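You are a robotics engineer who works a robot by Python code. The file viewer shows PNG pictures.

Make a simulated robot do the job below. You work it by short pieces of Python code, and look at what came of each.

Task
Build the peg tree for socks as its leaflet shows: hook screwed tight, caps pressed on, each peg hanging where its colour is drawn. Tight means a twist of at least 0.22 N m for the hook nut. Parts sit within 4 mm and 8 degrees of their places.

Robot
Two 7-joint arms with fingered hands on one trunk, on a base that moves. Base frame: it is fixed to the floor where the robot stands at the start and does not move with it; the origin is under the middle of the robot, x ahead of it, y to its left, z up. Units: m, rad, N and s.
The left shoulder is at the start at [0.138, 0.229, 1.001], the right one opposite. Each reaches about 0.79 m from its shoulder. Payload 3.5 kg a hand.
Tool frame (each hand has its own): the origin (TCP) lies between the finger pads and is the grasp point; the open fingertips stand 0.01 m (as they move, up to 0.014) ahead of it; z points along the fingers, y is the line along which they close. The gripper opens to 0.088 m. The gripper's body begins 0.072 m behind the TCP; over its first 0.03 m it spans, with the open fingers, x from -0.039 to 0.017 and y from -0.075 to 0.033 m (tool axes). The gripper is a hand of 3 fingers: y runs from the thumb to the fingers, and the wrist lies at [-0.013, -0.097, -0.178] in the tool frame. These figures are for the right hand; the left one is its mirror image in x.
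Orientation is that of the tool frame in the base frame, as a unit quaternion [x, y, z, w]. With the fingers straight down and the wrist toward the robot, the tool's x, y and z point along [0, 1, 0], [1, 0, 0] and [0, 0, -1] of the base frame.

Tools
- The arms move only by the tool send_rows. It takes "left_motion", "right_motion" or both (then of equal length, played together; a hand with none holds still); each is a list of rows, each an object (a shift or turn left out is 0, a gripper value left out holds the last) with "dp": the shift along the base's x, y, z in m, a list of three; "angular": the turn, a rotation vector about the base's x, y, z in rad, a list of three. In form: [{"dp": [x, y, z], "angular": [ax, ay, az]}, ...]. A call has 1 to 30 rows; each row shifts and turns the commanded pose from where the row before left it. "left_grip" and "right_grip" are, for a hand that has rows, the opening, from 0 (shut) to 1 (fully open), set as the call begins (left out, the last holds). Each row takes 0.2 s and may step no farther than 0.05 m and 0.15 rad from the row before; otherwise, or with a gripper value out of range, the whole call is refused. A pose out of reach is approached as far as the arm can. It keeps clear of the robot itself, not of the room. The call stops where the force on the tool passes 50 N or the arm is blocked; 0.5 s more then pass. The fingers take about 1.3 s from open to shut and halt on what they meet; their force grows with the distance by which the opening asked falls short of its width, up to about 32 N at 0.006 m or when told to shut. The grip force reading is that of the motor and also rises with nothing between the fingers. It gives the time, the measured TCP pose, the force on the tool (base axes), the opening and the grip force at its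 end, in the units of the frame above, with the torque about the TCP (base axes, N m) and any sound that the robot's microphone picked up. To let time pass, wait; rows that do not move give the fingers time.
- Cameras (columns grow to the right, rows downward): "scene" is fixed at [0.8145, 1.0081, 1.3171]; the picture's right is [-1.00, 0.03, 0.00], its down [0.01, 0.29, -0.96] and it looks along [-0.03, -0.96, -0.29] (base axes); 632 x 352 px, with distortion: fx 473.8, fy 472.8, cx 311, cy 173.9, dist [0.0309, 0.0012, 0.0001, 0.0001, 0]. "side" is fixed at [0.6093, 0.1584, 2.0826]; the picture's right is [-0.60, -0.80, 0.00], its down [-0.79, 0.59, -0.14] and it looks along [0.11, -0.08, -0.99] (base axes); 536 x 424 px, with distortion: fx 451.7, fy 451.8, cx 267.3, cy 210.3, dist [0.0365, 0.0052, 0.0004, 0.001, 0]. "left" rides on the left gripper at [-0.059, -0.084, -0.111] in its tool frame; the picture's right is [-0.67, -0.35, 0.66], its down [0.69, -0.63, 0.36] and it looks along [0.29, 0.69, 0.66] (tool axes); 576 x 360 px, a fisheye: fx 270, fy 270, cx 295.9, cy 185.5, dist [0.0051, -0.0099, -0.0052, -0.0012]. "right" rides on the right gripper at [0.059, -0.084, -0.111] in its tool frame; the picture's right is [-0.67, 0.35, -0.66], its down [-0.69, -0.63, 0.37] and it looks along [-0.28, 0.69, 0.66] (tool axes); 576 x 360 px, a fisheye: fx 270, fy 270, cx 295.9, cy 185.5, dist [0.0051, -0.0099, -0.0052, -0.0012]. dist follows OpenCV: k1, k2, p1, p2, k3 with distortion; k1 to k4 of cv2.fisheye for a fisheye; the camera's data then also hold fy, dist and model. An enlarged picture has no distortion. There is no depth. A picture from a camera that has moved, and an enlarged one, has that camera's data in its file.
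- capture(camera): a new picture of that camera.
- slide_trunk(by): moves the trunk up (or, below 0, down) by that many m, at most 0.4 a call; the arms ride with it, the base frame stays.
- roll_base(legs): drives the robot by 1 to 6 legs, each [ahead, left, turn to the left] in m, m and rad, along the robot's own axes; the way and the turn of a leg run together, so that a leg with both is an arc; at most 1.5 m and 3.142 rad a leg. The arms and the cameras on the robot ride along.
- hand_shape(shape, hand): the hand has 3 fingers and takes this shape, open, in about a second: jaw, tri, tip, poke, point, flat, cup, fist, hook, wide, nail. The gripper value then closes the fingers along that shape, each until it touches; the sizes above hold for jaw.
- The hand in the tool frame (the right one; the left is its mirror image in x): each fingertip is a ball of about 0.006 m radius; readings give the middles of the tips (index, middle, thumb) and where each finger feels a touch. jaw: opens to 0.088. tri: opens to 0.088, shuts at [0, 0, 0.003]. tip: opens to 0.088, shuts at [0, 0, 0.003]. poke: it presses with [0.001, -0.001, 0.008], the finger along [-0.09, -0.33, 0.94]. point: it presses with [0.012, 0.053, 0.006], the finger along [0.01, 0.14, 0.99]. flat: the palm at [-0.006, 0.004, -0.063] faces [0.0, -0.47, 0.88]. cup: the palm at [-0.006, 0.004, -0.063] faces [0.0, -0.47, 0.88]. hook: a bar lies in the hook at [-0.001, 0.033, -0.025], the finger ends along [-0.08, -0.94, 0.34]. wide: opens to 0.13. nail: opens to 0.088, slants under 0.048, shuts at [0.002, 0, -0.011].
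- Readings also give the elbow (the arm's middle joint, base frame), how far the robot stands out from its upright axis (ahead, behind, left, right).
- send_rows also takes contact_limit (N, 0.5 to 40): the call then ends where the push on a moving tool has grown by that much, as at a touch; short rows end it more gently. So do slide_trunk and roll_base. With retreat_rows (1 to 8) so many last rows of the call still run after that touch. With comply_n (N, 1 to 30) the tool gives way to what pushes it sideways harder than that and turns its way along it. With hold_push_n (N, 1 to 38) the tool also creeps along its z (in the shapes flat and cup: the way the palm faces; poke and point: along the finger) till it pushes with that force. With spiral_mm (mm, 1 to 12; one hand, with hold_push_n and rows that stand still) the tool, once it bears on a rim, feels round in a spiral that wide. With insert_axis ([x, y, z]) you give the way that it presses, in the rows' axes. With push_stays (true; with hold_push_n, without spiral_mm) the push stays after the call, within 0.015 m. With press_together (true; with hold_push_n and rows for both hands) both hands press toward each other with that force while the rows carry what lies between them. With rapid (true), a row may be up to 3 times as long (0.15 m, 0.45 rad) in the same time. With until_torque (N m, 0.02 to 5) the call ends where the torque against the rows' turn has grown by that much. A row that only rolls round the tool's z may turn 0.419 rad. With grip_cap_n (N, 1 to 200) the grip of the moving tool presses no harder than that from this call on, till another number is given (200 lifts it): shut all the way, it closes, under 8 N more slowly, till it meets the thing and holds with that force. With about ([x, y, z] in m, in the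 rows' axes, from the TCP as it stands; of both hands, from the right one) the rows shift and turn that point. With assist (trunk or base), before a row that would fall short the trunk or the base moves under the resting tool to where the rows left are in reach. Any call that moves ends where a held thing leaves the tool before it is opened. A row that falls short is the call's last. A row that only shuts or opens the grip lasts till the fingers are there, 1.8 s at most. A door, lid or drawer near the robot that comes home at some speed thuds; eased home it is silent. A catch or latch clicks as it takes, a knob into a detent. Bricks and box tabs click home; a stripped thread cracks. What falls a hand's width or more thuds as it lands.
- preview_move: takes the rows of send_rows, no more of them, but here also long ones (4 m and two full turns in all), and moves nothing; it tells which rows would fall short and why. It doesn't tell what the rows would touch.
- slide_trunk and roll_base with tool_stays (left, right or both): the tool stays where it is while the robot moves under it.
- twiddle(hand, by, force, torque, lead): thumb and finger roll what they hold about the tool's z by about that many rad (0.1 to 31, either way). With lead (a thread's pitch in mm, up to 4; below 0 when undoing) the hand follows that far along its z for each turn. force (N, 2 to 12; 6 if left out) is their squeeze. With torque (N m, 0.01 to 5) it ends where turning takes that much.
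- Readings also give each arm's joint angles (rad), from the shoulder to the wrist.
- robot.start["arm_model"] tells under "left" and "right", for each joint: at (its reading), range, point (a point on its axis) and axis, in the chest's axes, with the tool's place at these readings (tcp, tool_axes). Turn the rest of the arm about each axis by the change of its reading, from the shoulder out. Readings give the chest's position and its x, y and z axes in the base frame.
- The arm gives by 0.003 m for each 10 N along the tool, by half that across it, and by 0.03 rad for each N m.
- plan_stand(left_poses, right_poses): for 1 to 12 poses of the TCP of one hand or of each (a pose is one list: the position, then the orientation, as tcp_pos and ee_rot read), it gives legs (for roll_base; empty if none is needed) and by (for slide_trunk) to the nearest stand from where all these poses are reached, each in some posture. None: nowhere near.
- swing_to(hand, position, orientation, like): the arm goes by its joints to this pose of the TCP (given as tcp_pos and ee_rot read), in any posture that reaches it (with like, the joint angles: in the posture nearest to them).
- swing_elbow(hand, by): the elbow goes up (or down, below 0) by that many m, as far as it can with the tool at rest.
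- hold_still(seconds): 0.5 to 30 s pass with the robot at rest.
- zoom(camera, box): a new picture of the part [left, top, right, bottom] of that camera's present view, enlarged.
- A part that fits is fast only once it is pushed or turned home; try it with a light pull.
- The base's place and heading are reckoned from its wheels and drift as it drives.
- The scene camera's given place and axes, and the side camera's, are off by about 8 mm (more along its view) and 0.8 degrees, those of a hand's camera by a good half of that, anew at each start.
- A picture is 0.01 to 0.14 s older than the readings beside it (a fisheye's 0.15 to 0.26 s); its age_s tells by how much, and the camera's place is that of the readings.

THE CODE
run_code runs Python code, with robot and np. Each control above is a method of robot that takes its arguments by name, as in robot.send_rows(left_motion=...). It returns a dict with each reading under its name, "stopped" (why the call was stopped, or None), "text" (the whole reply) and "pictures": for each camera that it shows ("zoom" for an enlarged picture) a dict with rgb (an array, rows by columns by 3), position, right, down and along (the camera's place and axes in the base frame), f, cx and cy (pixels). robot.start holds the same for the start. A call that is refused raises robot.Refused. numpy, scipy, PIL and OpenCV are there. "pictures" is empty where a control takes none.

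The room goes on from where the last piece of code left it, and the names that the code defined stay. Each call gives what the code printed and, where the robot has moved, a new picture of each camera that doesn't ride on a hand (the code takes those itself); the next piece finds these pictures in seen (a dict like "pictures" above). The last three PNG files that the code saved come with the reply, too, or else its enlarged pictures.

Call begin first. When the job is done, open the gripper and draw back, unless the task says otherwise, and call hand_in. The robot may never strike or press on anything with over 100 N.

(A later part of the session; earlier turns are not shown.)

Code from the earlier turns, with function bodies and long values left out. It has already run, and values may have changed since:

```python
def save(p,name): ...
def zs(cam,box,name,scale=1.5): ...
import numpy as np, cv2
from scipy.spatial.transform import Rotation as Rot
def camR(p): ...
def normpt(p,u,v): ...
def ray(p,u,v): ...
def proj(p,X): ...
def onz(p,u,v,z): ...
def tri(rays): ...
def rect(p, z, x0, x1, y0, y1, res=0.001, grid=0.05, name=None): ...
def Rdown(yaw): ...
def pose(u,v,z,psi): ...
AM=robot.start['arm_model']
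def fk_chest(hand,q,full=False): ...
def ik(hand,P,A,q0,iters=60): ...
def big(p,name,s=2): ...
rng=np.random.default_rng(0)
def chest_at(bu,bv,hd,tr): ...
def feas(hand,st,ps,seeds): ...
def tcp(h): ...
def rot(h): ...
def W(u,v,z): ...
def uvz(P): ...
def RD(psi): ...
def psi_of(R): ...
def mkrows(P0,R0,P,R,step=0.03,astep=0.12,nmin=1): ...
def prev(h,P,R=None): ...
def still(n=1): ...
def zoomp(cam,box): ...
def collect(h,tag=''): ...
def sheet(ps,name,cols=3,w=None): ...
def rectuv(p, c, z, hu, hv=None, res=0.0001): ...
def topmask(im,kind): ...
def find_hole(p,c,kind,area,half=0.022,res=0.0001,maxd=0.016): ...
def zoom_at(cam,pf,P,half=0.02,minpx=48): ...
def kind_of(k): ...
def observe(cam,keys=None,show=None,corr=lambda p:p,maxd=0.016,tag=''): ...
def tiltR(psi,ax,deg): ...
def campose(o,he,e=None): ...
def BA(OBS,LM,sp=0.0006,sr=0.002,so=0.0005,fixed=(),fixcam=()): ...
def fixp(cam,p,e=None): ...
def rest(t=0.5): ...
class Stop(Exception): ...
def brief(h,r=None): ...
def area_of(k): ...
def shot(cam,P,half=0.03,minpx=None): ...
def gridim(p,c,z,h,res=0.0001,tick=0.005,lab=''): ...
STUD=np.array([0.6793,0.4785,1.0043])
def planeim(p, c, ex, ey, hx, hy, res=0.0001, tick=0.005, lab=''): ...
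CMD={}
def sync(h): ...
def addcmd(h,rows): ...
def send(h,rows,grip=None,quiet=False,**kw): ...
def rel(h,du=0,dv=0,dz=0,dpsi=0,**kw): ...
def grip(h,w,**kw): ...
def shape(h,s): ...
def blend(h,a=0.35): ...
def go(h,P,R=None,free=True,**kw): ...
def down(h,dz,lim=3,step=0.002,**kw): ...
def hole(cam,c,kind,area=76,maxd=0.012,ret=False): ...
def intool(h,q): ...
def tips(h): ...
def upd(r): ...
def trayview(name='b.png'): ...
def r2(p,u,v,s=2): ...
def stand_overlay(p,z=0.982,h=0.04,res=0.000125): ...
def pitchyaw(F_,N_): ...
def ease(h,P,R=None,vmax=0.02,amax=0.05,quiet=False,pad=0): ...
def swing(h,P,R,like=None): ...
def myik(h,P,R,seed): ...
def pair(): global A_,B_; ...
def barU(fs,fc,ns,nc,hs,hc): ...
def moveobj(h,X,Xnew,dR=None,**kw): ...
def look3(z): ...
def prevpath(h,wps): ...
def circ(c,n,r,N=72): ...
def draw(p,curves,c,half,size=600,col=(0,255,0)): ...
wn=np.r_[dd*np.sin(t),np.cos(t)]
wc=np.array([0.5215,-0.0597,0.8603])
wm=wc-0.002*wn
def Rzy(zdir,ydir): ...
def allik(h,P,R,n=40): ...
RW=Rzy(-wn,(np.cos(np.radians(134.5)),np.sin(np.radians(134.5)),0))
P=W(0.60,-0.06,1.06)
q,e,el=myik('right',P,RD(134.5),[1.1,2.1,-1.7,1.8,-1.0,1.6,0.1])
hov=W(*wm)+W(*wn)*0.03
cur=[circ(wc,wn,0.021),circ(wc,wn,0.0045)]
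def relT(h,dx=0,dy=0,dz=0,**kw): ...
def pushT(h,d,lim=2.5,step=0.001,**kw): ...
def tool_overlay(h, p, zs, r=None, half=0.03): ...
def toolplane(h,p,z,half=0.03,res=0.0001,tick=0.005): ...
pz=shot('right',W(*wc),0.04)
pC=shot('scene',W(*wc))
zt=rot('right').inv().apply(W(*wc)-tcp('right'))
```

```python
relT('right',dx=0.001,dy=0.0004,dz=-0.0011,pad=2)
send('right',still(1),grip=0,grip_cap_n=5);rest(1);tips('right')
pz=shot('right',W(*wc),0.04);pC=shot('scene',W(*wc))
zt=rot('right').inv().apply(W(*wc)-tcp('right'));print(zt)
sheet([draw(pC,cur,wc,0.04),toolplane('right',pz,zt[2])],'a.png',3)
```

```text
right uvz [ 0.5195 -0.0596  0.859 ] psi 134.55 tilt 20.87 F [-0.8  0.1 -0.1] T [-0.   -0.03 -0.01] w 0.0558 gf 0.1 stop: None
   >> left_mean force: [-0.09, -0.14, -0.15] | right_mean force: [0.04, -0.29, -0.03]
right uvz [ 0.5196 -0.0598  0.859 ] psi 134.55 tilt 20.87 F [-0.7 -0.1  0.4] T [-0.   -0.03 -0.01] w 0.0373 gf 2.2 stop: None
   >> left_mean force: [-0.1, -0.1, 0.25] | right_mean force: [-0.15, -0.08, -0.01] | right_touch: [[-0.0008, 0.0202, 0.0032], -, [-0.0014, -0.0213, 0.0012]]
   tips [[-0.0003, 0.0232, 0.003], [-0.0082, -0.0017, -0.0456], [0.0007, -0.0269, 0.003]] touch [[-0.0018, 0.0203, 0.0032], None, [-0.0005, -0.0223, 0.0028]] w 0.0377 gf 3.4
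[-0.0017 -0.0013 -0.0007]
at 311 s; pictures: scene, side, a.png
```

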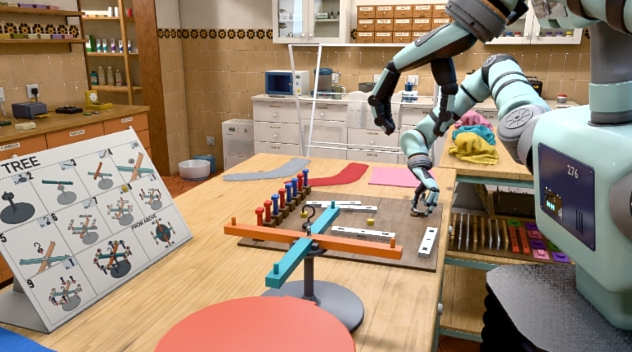

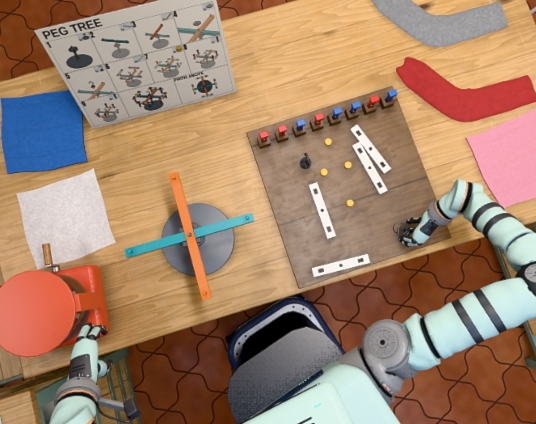

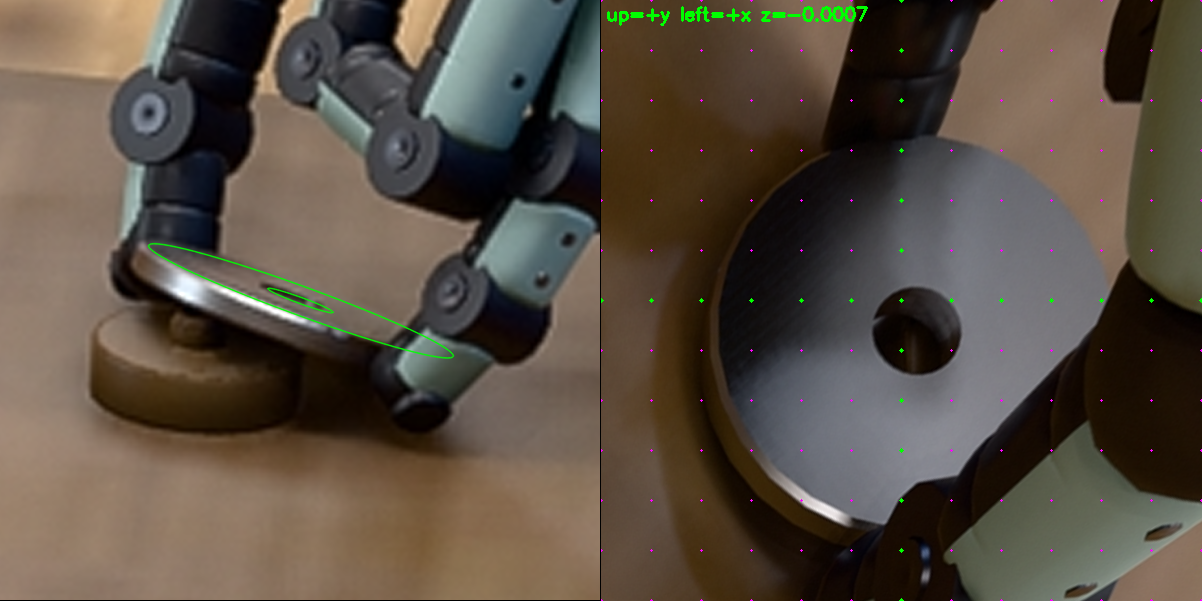

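```python
rel('right',dz=0.012,step=0.0015);rest(2);tips('right')
c=uvz(tcp('right'))
pz=shot('right',W(*c),0.04);pC=shot('scene',W(*c))
sheet([draw(pC,[],c,0.04),toolplane('right',pz,-0.0005)],'a.png',3)
```

```text
right uvz [ 0.5203 -0.0599  0.871 ] psi 134.64 tilt 20.84 F [ 0.5 -0.2  0.4] T [ 0.01 -0.03  0.  ] w 0.0377 gf 3.0 stop: None
   >> right_touch: [[-0.0024, 0.0206, 0.0031], -, [-0.0016, -0.0213, 0.0029]]
   tips [[-0.0001, 0.0241, 0.0031], [-0.0087, -0.0014, -0.045], [-0.0019, -0.0274, 0.0025]] touch [[-0.0019, 0.0197, 0.0029], None, [-0.0028, -0.0218, 0.003]] w 0.0372 gf 3.0
at 315 s; pictures: scene, side, a.png
```

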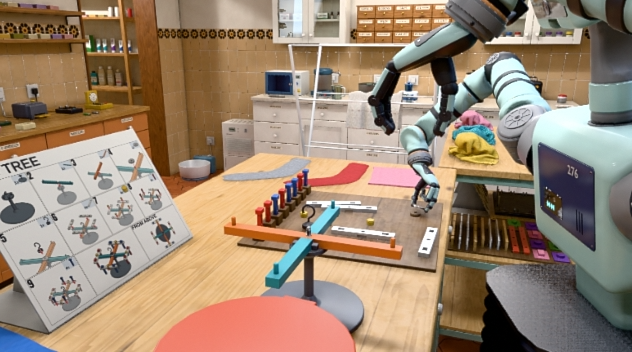

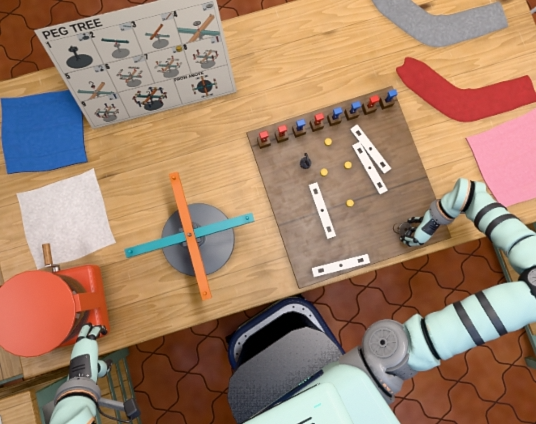

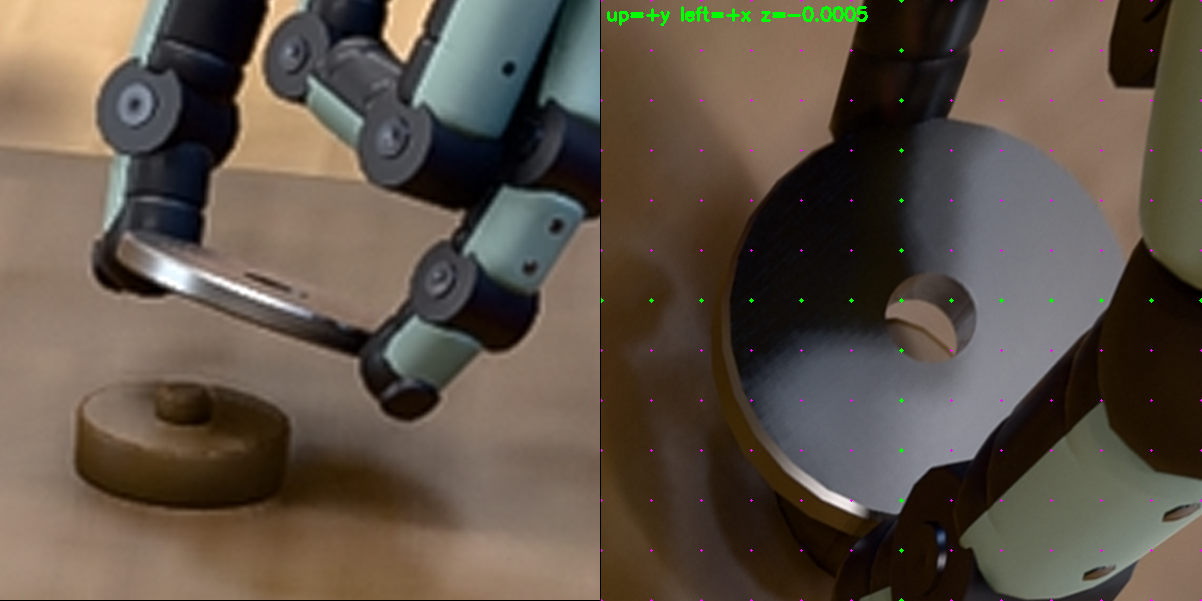

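```python
PIN=np.array([0.5338,-0.0476,0.8615])
R=RD(134.5);ease('right',W(PIN[0],PIN[1],0.874)-R.apply([-0.0028,-0.0017,0]),R,vmax=0.004,amax=0.05,pad=3);tips('right')
c=uvz(tcp('right'))
pz=shot('right',W(*c),0.04);pC=shot('scene',W(*c));pS=shot('side',W(*c))
sheet([planeim(pC,(PIN[0],PIN[1],0.87),(-1,0,0),(0,0,1),0.03,0.03),gridim(pz,PIN[:2],0.874,0.03),gridim(pS,PIN[:2],0.874,0.03)],'a.png',3)
```

```text
right uvz [ 0.5327 -0.0474  0.8739] psi 134.43 tilt 0.26 F [-0.2 -1.3  0.3] T [ 0.02  0.02 -0.01] w 0.0378 gf 2.8 stop: None
   >> left_mean force: [-0.07, -0.2, 0.08] | right_mean force: [0.08, -0.03, -0.13] | right_touch: [[-0.0022, 0.0207, 0.0026], -, [-0.0022, -0.0219, 0.0028]]
   tips [[-0.0001, 0.0241, 0.0031], [-0.0087, -0.0014, -0.045], [-0.0004, -0.0259, 0.0019]] touch [[-0.0022, 0.0207, 0.0026], None, [-0.0022, -0.0219, 0.0028]] w 0.0378 gf 2.8
at 318 s; pictures: scene, side, a.png
```

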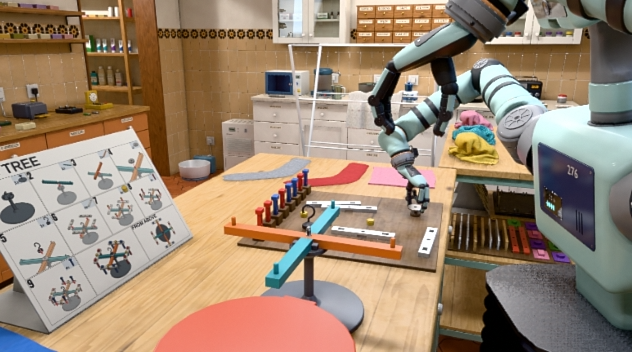

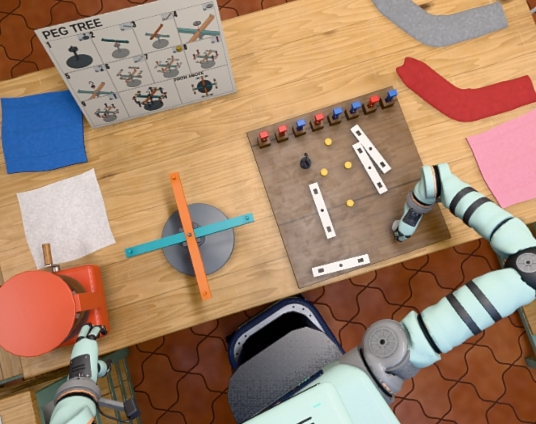

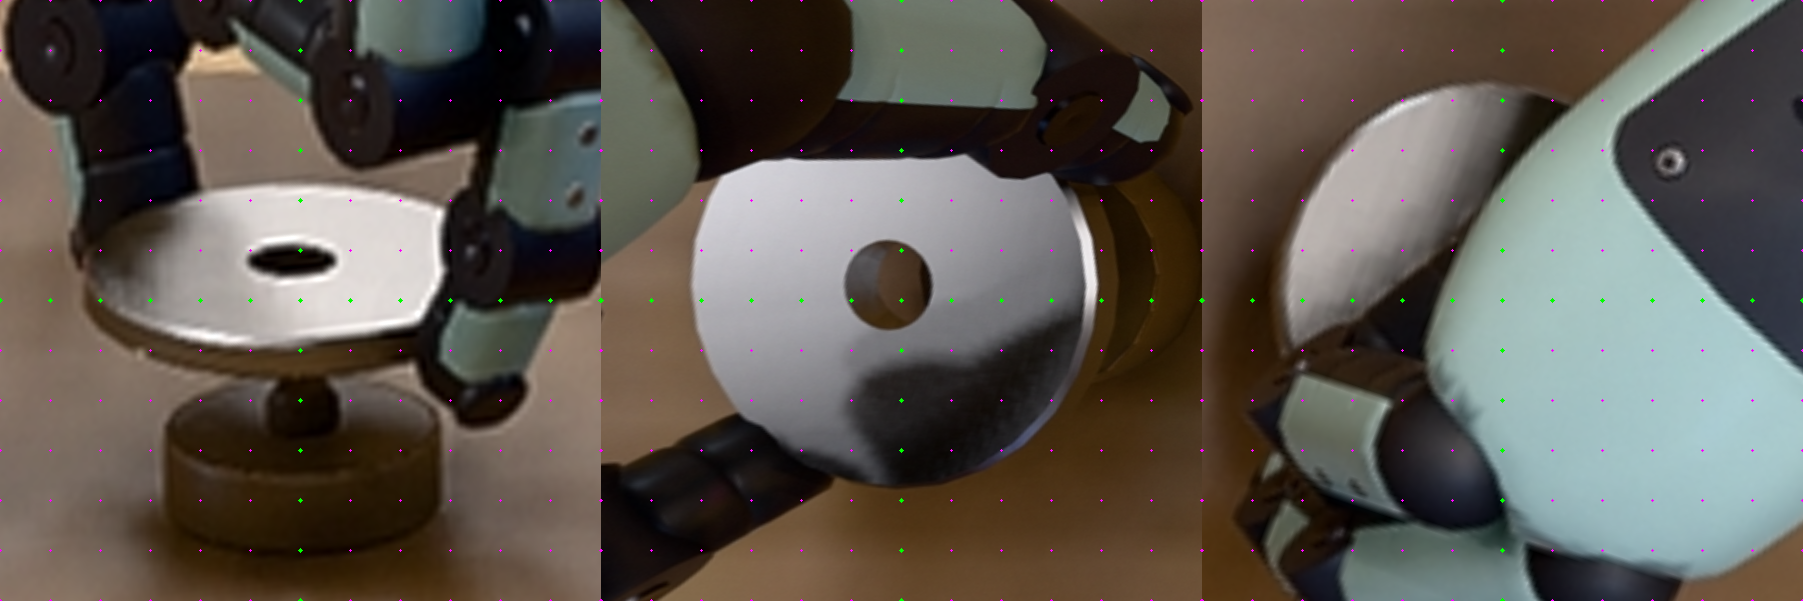

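```python
i1=toolplane('right',pz,0.0)
P0=CMD['right'][0].copy()
for d in [(0.03,0,0.005),(0,0.03,0.005),(0,0,0.03),(0,0,0)]:
    go('right',P0+W(*d),step=0.015,quiet=True)
rest(4);tips('right')
pz=shot('right',tcp('right'),0.04);sheet([i1,toolplane('right',pz,0.0)],'a.png',2)
```

```text
tips [[-0.0001, 0.0241, 0.0031], [-0.0087, -0.0014, -0.045], [-0.0004, -0.0259, 0.0019]] touch [[-0.0022, 0.02, 0.0028], None, [-0.0024, -0.0222, 0.0026]] w 0.0377 gf 2.3
at 326 s; pictures: scene, side, a.png
```

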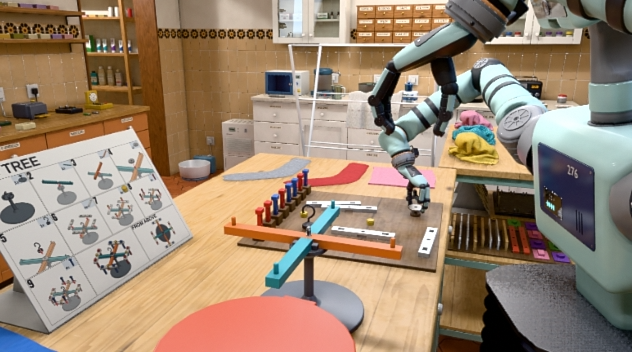

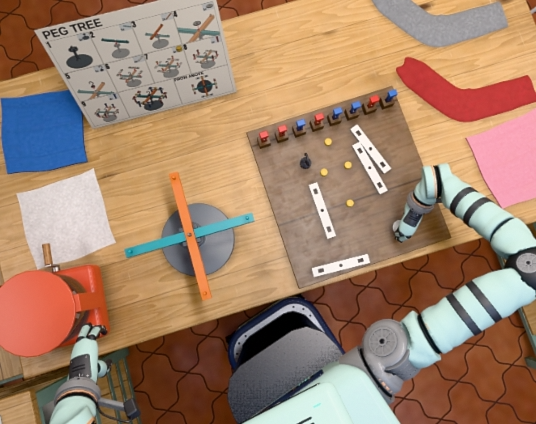

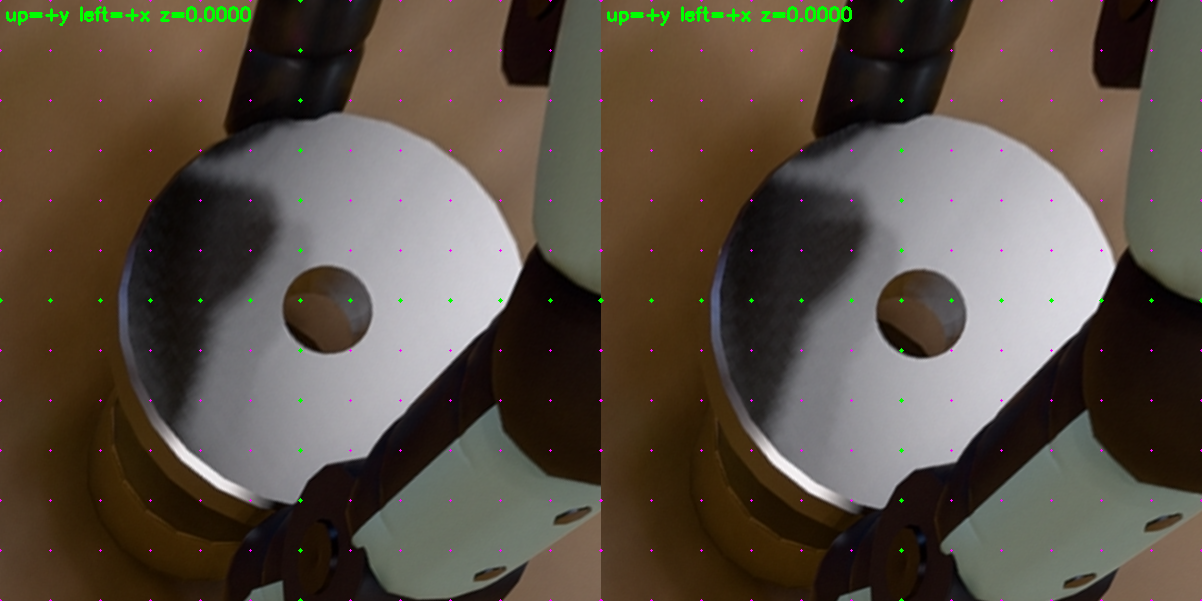

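```python
rel('right',du=-0.0008,dv=-0.0008,dz=-0.005,step=0.002,pad=3,quiet=True)
c=uvz(tcp('right'));print(c)
pz=shot('right',W(*c),0.04);pC=shot('scene',W(*c));pS=shot('side',W(*c))
sheet([planeim(pC,(PIN[0],PIN[1],0.868),(-1,0,0),(0,0,1),0.03,0.03),gridim(pz,PIN[:2],0.8685,0.03),draw(pS,[circ((PIN[0],PIN[1],0.8685),(0,0,1),0.021)],c,0.03)],'a.png',3)
```

```text
[ 0.5297 -0.0499  0.8681]
at 328 s; pictures: scene, side, a.png
```

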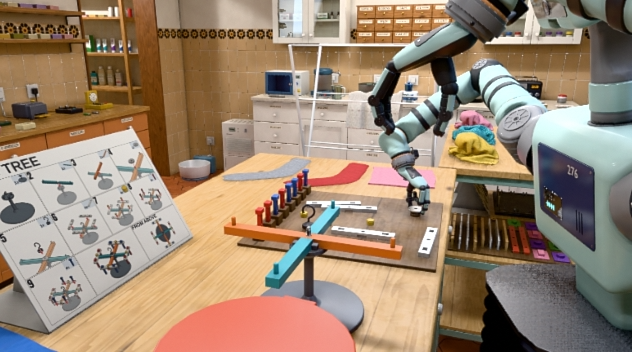

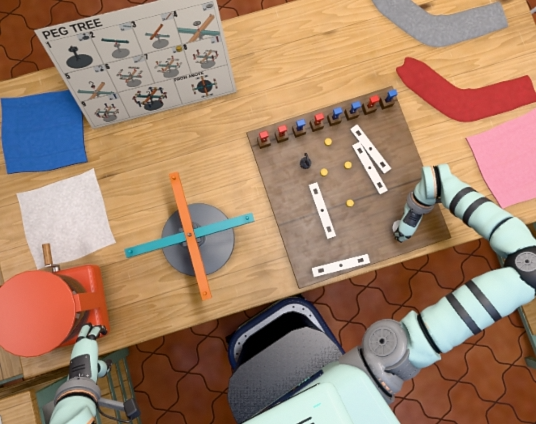

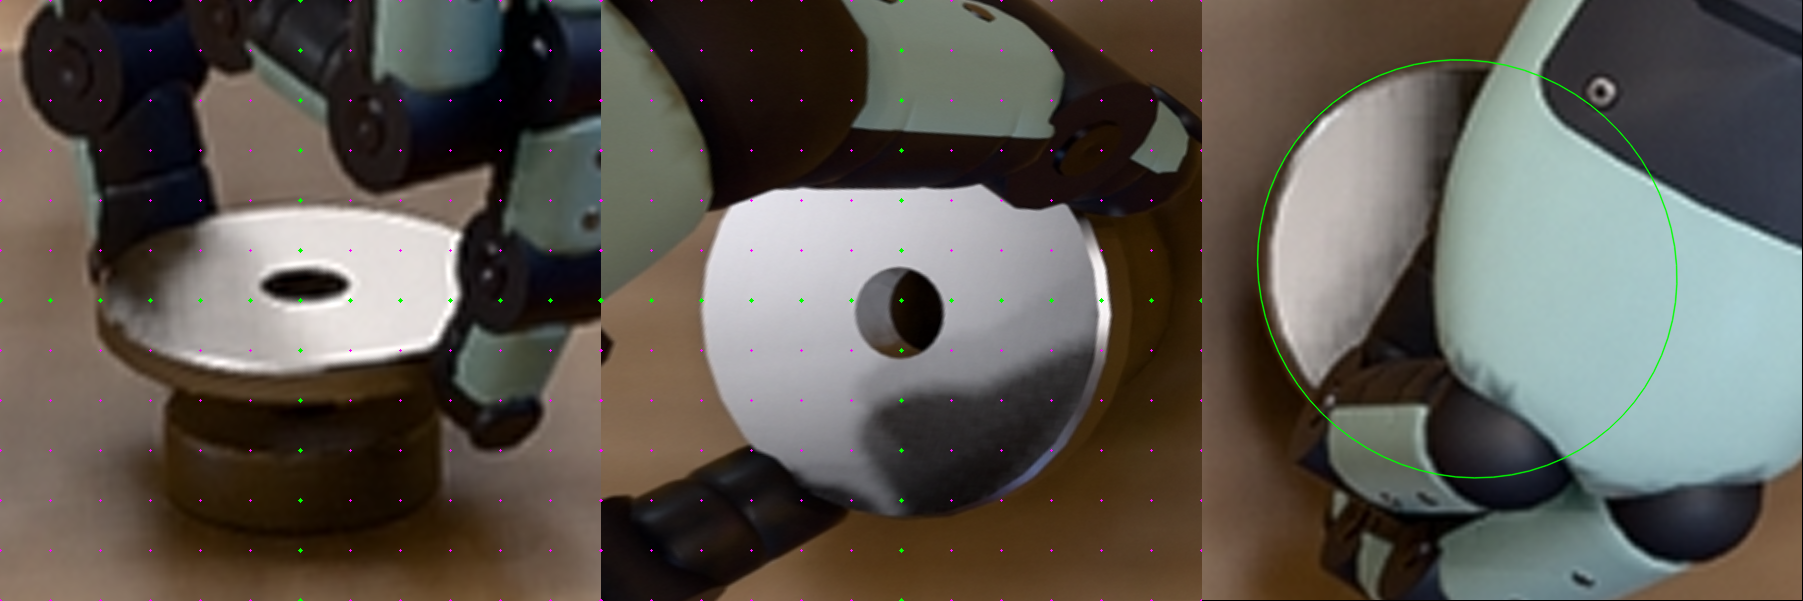

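```python
rel('right',du=0.0004,dv=0.001,dz=-0.001,quiet=True,pad=1)
down('right',0.0062,2.0,0.0007);rest();tips('right')
pC1=shot('scene',W(*PIN));pz1=shot('right',W(*PIN),0.04)
sheet([planeim(pC1,PIN,(-1,0,0),(0,0,1),0.03,0.03),gridim(pz1,PIN[:2],0.8616,0.03)],'a.png',3)
```

```text
right uvz [ 0.5295 -0.0485  0.8602] psi 134.43 tilt 0.26 F [ 0.5 -0.3  0.2] T [ 0.05  0.01 -0.03] w 0.0377 gf 2.8 stop: None
   >> right_touch: [[-0.0023, 0.0206, 0.0034], -, [-0.0022, -0.0228, 0.0014]]
   tips [[0.0003, 0.0234, 0.0035], [-0.0087, -0.0014, -0.045], [-0.0004, -0.0259, 0.0019]] touch [[-0.0021, 0.02, 0.0026], None, [-0.0022, -0.0221, 0.0019]] w 0.0377 gf 3.0
at 331 s; pictures: scene, side, a.png
```

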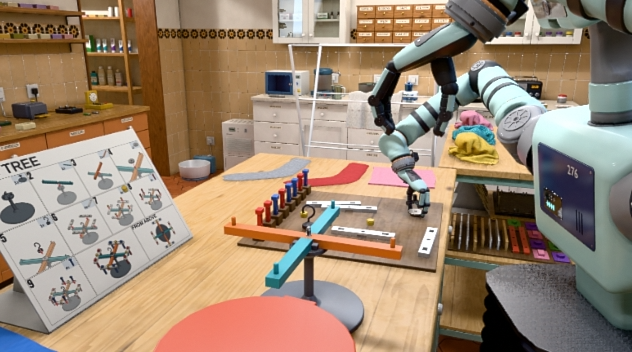

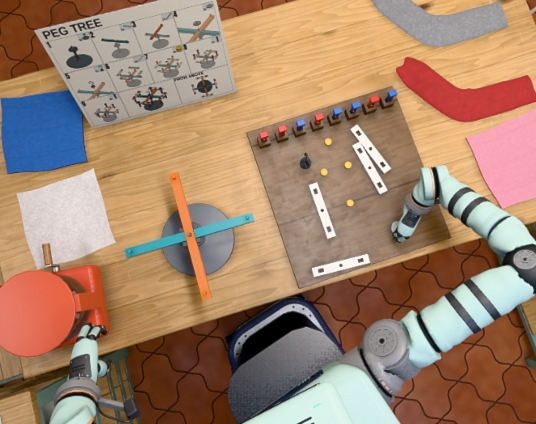

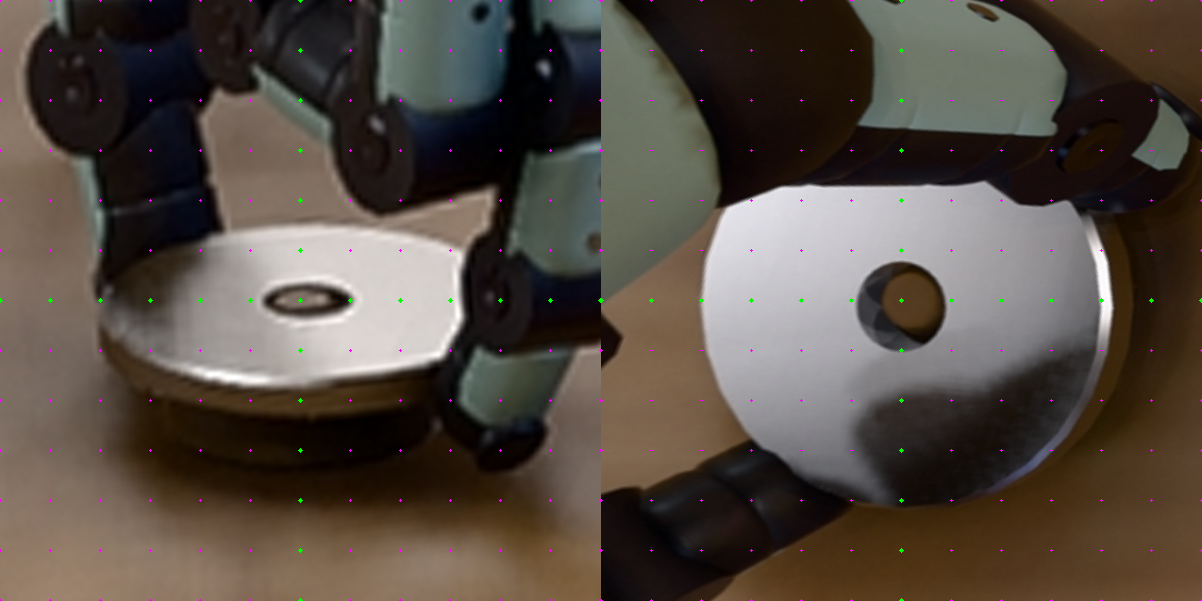

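```python
grip('right',0.046,quiet=True);grip('right',0.056,quiet=True)
rel('right',dz=0.04,step=0.01,quiet=True);shape('right','tri');grip('right',0.056,quiet=True);tips('right')
relT('right',dx=-0.002,dy=0.0005,dz=0.025,step=0.008,quiet=True)
r=down('right',0.02,2.0,0.001);rest()
pz=shot('right',tcp('right'),0.04);toolplane('right',pz,-0.003).save('a.png')
```

```text
tips [[0.0064, 0.0343, 0.0028], [-0.0071, 0.0354, 0.0024], [0.0002, -0.0319, 0.0036]] touch None w 0.0551 gf 0.1
right uvz [ 0.5315 -0.0466  0.8585] psi 134.43 tilt 0.16 F [-0.4 -0.7  1.8] T [0.07 0.01 0.01] w 0.056 gf 0.0 stop: stopped in row 18 (right hand): the force on the tool changed by as much as was asked; the commanded pose now lies on the row's line, as far along as the tool got
   >> right_touch: [-, [-0.0103, 0.0344, 0.0101], -] | stopped in row 18 (right hand): the force on the tool changed by as much as was asked; the commanded pose now lies on the row's line, as far along as the tool got
at 342 s; pictures: scene, side, a.png
```

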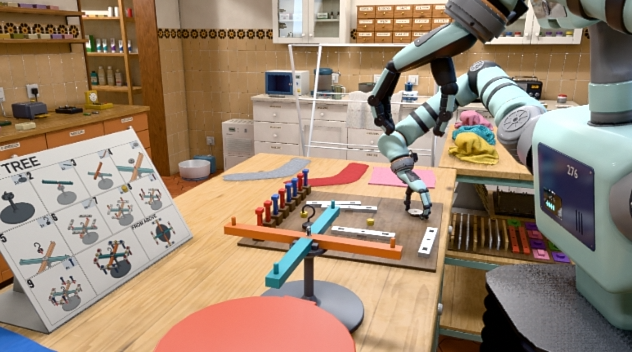

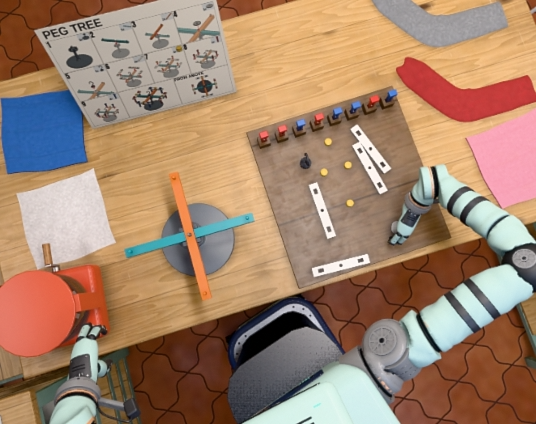

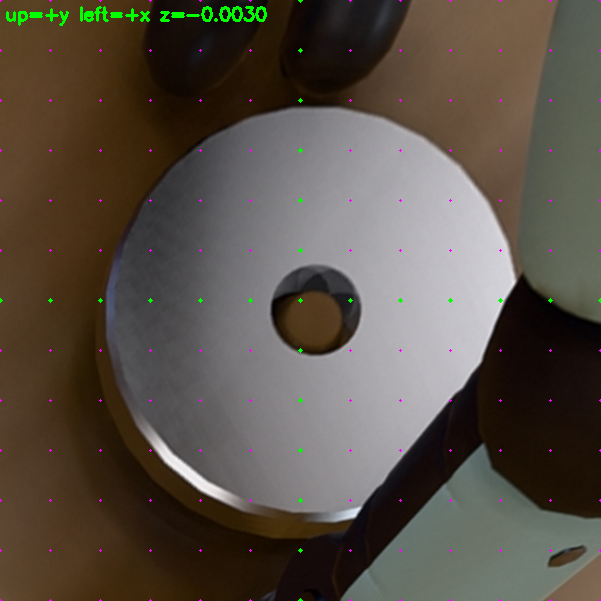

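```python
relT('right',dx=-0.0013,dz=-0.0013,pad=2,quiet=True)
send('right',still(1),grip=0,grip_cap_n=6);rest(1);tips('right')
pz=shot('right',tcp('right'),0.04);i1=toolplane('right',pz,-0.002)
rel('right',dz=0.007,step=0.001);rest(1);tips('right')
pz=shot('right',tcp('right'),0.04);i2=toolplane('right',pz,-0.002)
rest(5);tips('right')
pz=shot('right',tcp('right'),0.04);i3=toolplane('right',pz,-0.002)
sheet([i1,i2,i3],'a.png',3)
c=uvz(tcp('right'));planeim(shot('scene',W(*c)),c,(-1,0,0),(0,0,1),0.04,0.03).save('b.png')
```

```text
right uvz [ 0.5323 -0.0455  0.8604] psi 134.43 tilt 0.26 F [0.5 0.2 0. ] T [0.01 0.03 0.06] w 0.0351 gf 4.6 stop: None
   >> left_mean force: [0.06, 0.12, 0.08] | right_mean force: [0.18, -0.15, 0.06] | right_touch: [[0.0054, 0.0181, 0.0025], [-0.0057, 0.0177, 0.0028], [0.0022, -0.0214, 0.0023]]
   tips [[0.0073, 0.0215, 0.0026], [-0.0081, 0.0208, 0.0034], [-0.0003, -0.0264, 0.0021]] touch [[0.0063, 0.0181, 0.003], [-0.0061, 0.0168, 0.0023], [0.0021, -0.022, 0.0025]] w 0.0348 gf 4.1
right uvz [ 0.5324 -0.0465  0.8675] psi 134.43 tilt 0.26 F [-0.3  0.7 -0.2] T [ 0.02  0.06 -0.04] w 0.0348 gf 4.3 stop: None
   >> right_touch: [[0.006, 0.0189, 0.0032], [-0.006, 0.0169, 0.0024], [0.0019, -0.0221, 0.0022]]
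   tips [[0.0073, 0.0215, 0.0026], [-0.0081, 0.0208, 0.0034], [-0.0003, -0.0264, 0.0021]] touch [[0.006, 0.0184, 0.0032], [-0.0056, 0.0174, 0.0033], [0.0016, -0.0223, 0.0019]] w 0.0348 gf 4.2
   tips [[0.0073, 0.0215, 0.0026], [-0.0081, 0.0208, 0.0034], [-0.0003, -0.0264, 0.0021]] touch [[0.0065, 0.017, 0.0035], [-0.006, 0.0177, 0.0026], [0.0019, -0.0215, 0.0023]] w 0.0348 gf 3.9
at 353 s; pictures: scene, side, a.png, b.png
```

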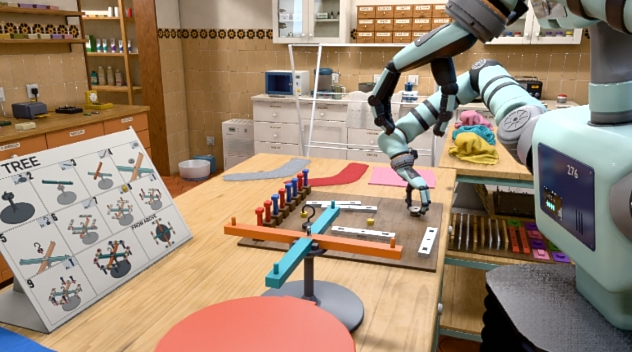

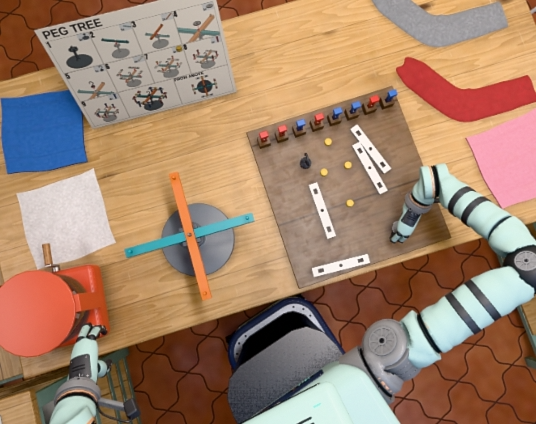

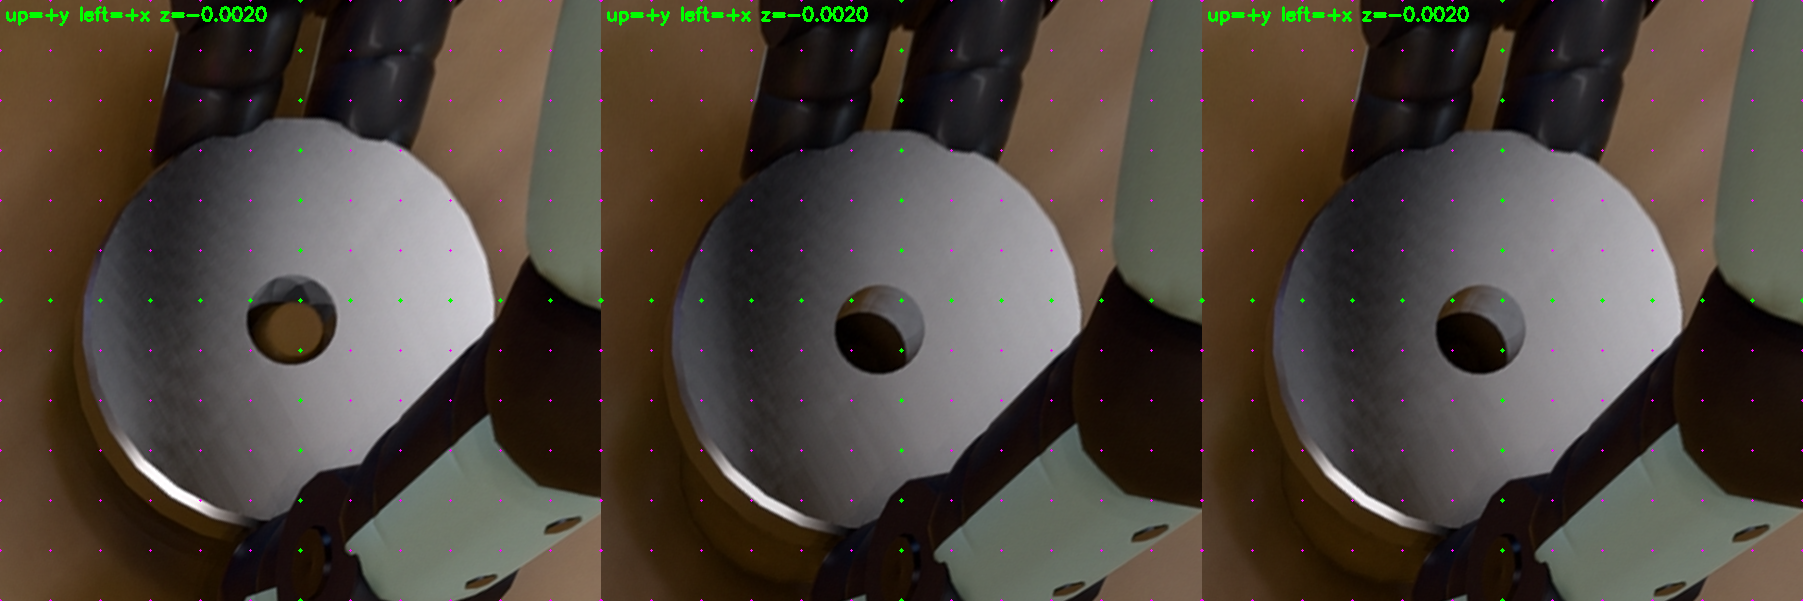

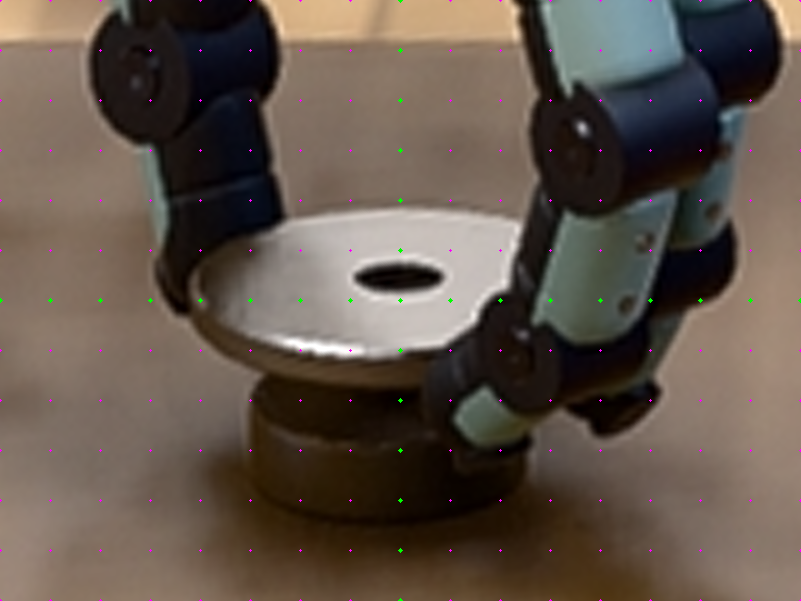

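```python
HT=np.array([0.002,-0.0029,-0.002])
ease('right',W(0.58,-0.02,0.96),vmax=0.015,quiet=True)
ease('right',W(0.66,0.22,1.05),vmax=0.022,quiet=True)
R=RD(133);ease('right',W(STUD[0],STUD[1],1.05)-R.apply(HT),R,vmax=0.022,quiet=True)
ease('right',W(STUD[0],STUD[1],1.016)-R.apply(HT),R,vmax=0.008,pad=3);tips('right')
def wlook(z):
    c=np.array([STUD[0],STUD[1],z]);pz=shot('right',W(*c),0.04);pC=shot('scene',W(*c));pS=shot('side',W(*c))
    sheet([planeim(pC,c,(-1,0,0),(0,0,1),0.03,0.03),gridim(pz,c[:2],z,0.03),gridim(pS,c[:2],z,0.03),stand_overlay(pz,h=0.045,res=0.00015)],'a.png',2)
    return pz,pC,pS
pz,pC,pS=wlook(1.016)
```

```text
right uvz [0.6796 0.4821 1.0144] psi 133.26 tilt 0.11 F [ 0.1  0.3 -0.1] T [-0.03  0.01 -0.01] w 0.0346 gf 4.3 stop: None
   >> left_mean force: [-0.06, -0.1, 0.02] | right_mean force: [0.21, 0.08, 0.1] | right_touch: [[0.0071, 0.0176, 0.003], [-0.0058, 0.0175, 0.0032], [0.001, -0.0209, 0.0023]]
   tips [[0.0073, 0.0215, 0.0026], [-0.009, 0.0214, 0.0033], [-0.001, -0.0253, 0.0023]] touch [[0.0071, 0.0176, 0.003], [-0.0058, 0.0175, 0.0032], [0.001, -0.0209, 0.0023]] w 0.0346 gf 4.3
at 367 s; pictures: scene, side, a.png
```

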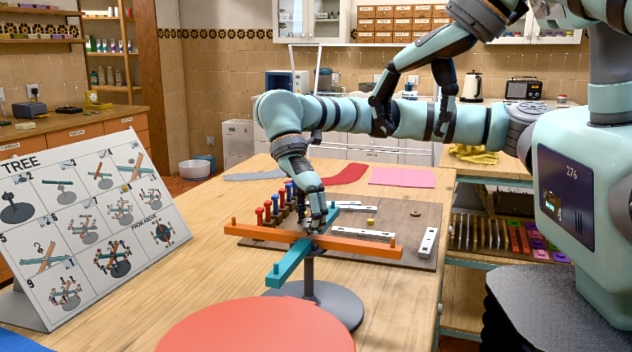

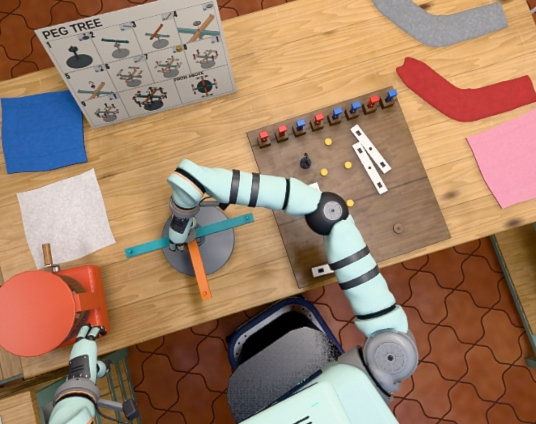

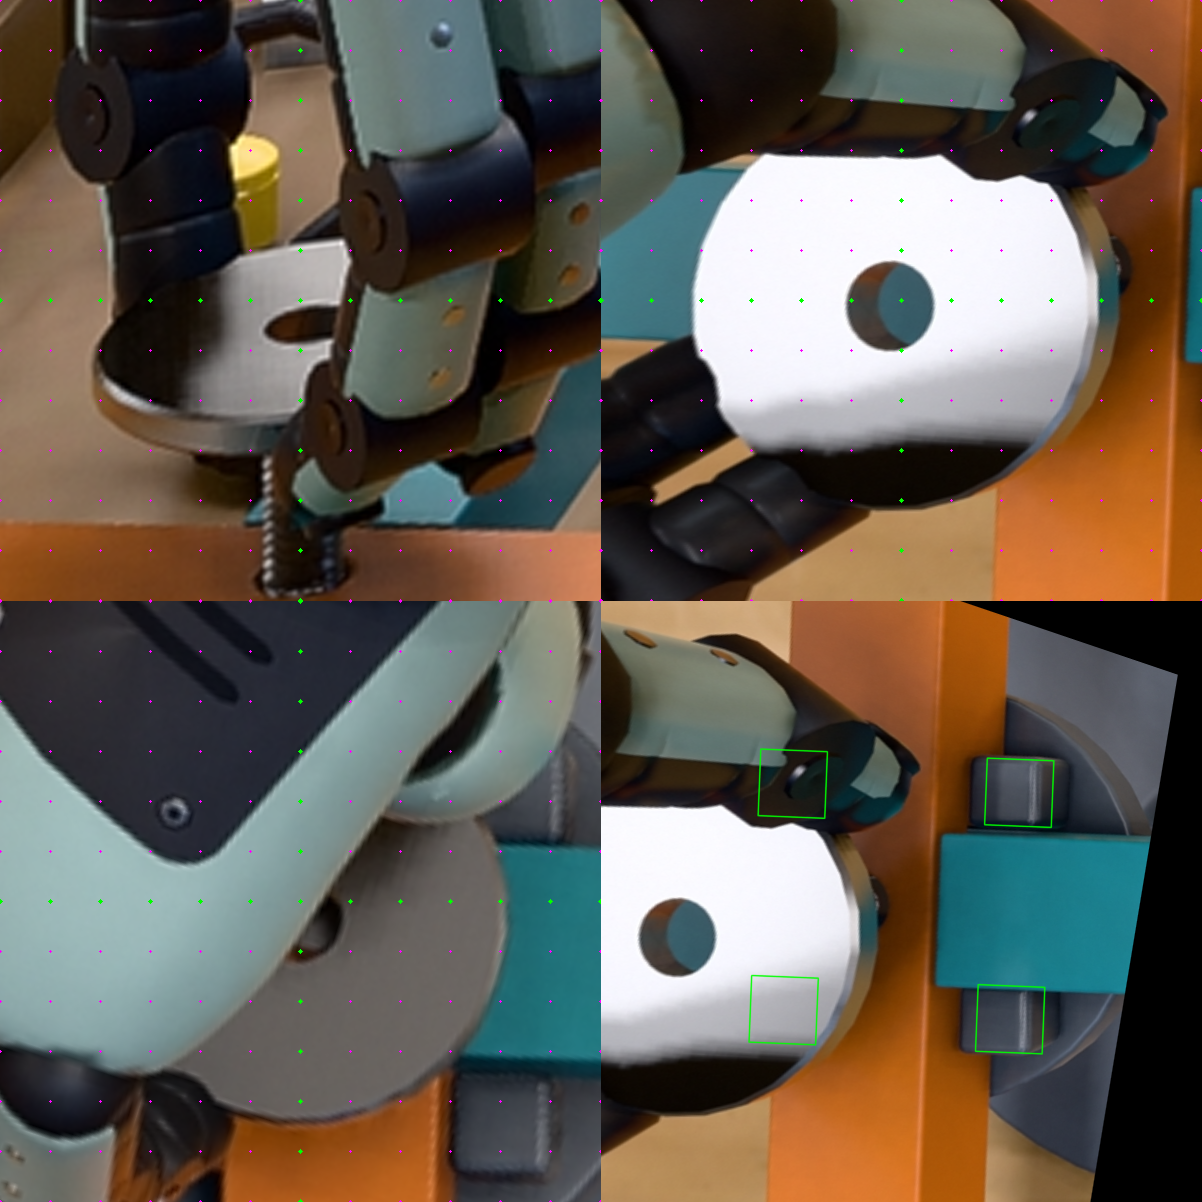

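```python
rel('right',du=0.0011,dv=-0.0006,dz=-0.003,step=0.002,pad=3,quiet=True)
pz,pC,pS=wlook(1.0108)
```

```text
at 368 s; pictures: scene, side, a.png
```

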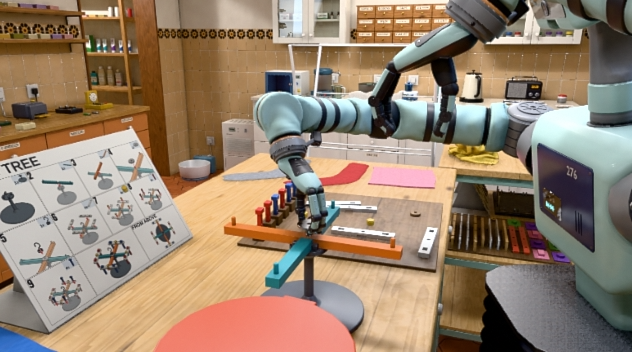

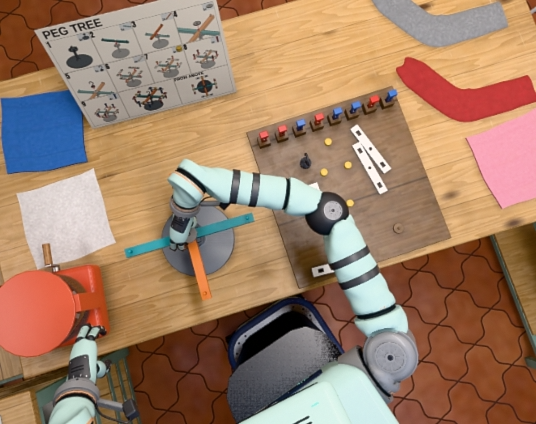

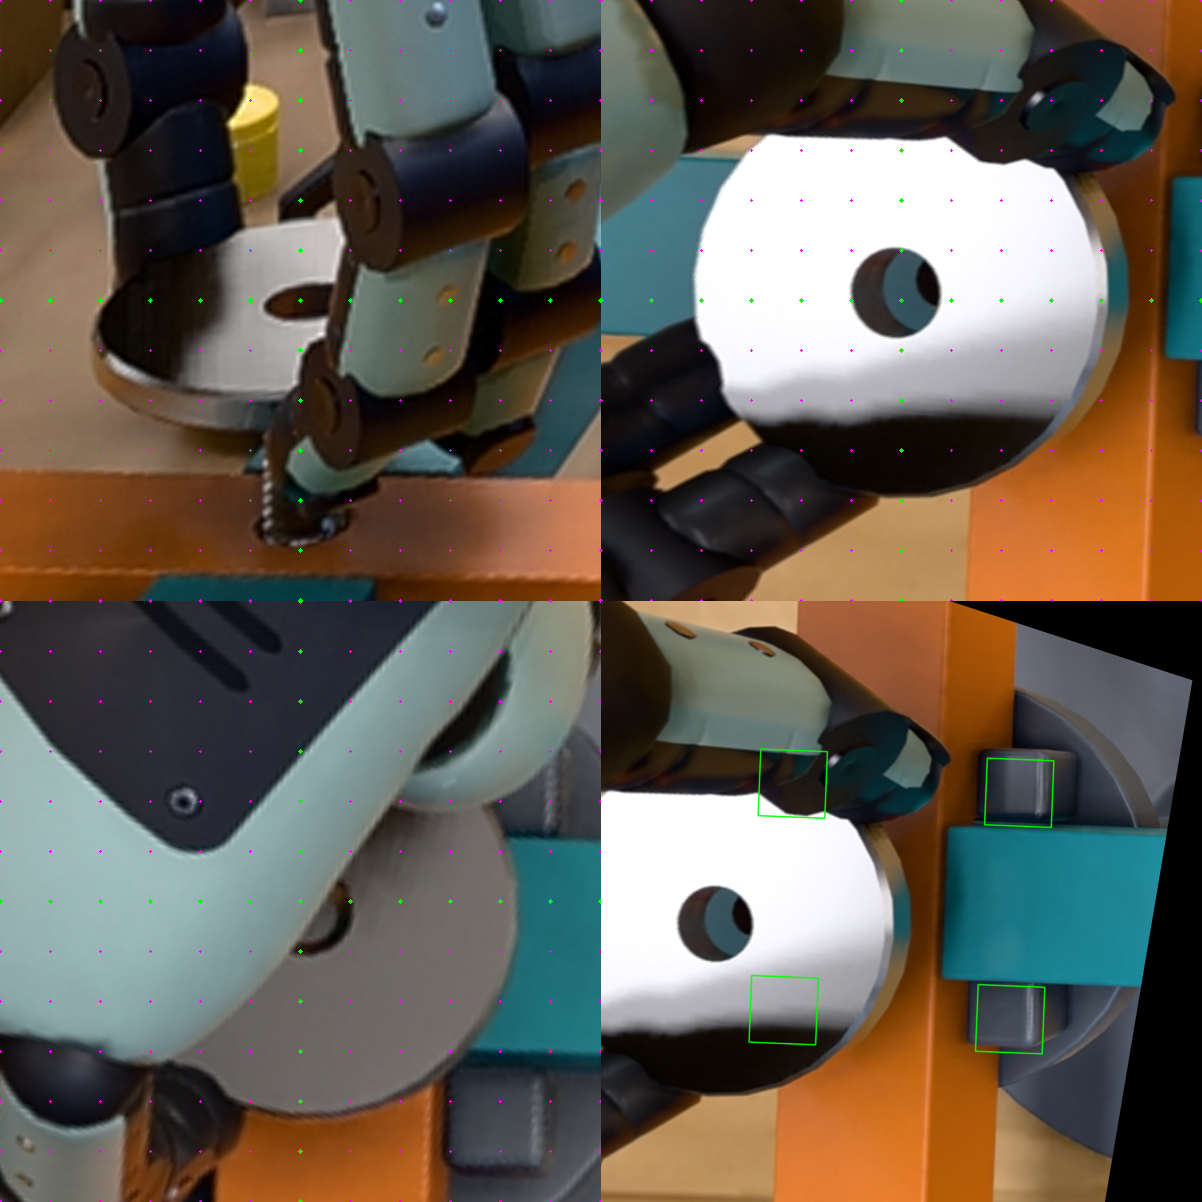

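```python
rel('right',du=0.0005,dv=0.0007,pad=1,quiet=True)
down('right',0.006,1.8,0.0006);rest();tips('right')
pz,pC,pS=wlook(1.005)
```

```text
right uvz [0.6809 0.4818 1.007 ] psi 133.26 tilt 0.11 F [-0.8  0.6  0.4] T [0.01 0.01 0.  ] w 0.0337 gf 4.1 stop: None
   >> right_touch: [[0.006, 0.0175, 0.0032], [-0.0061, 0.0172, 0.0028], [0.0012, -0.0202, 0.0031]]
   tips [[0.0082, 0.0214, 0.0036], [-0.009, 0.0214, 0.0033], [0.0002, -0.026, 0.002]] touch [[0.007, 0.0183, 0.003], [-0.006, 0.0162, 0.003], [0.0009, -0.0211, 0.0035]] w 0.0337 gf 3.1
at 372 s; pictures: scene, side, a.png
```

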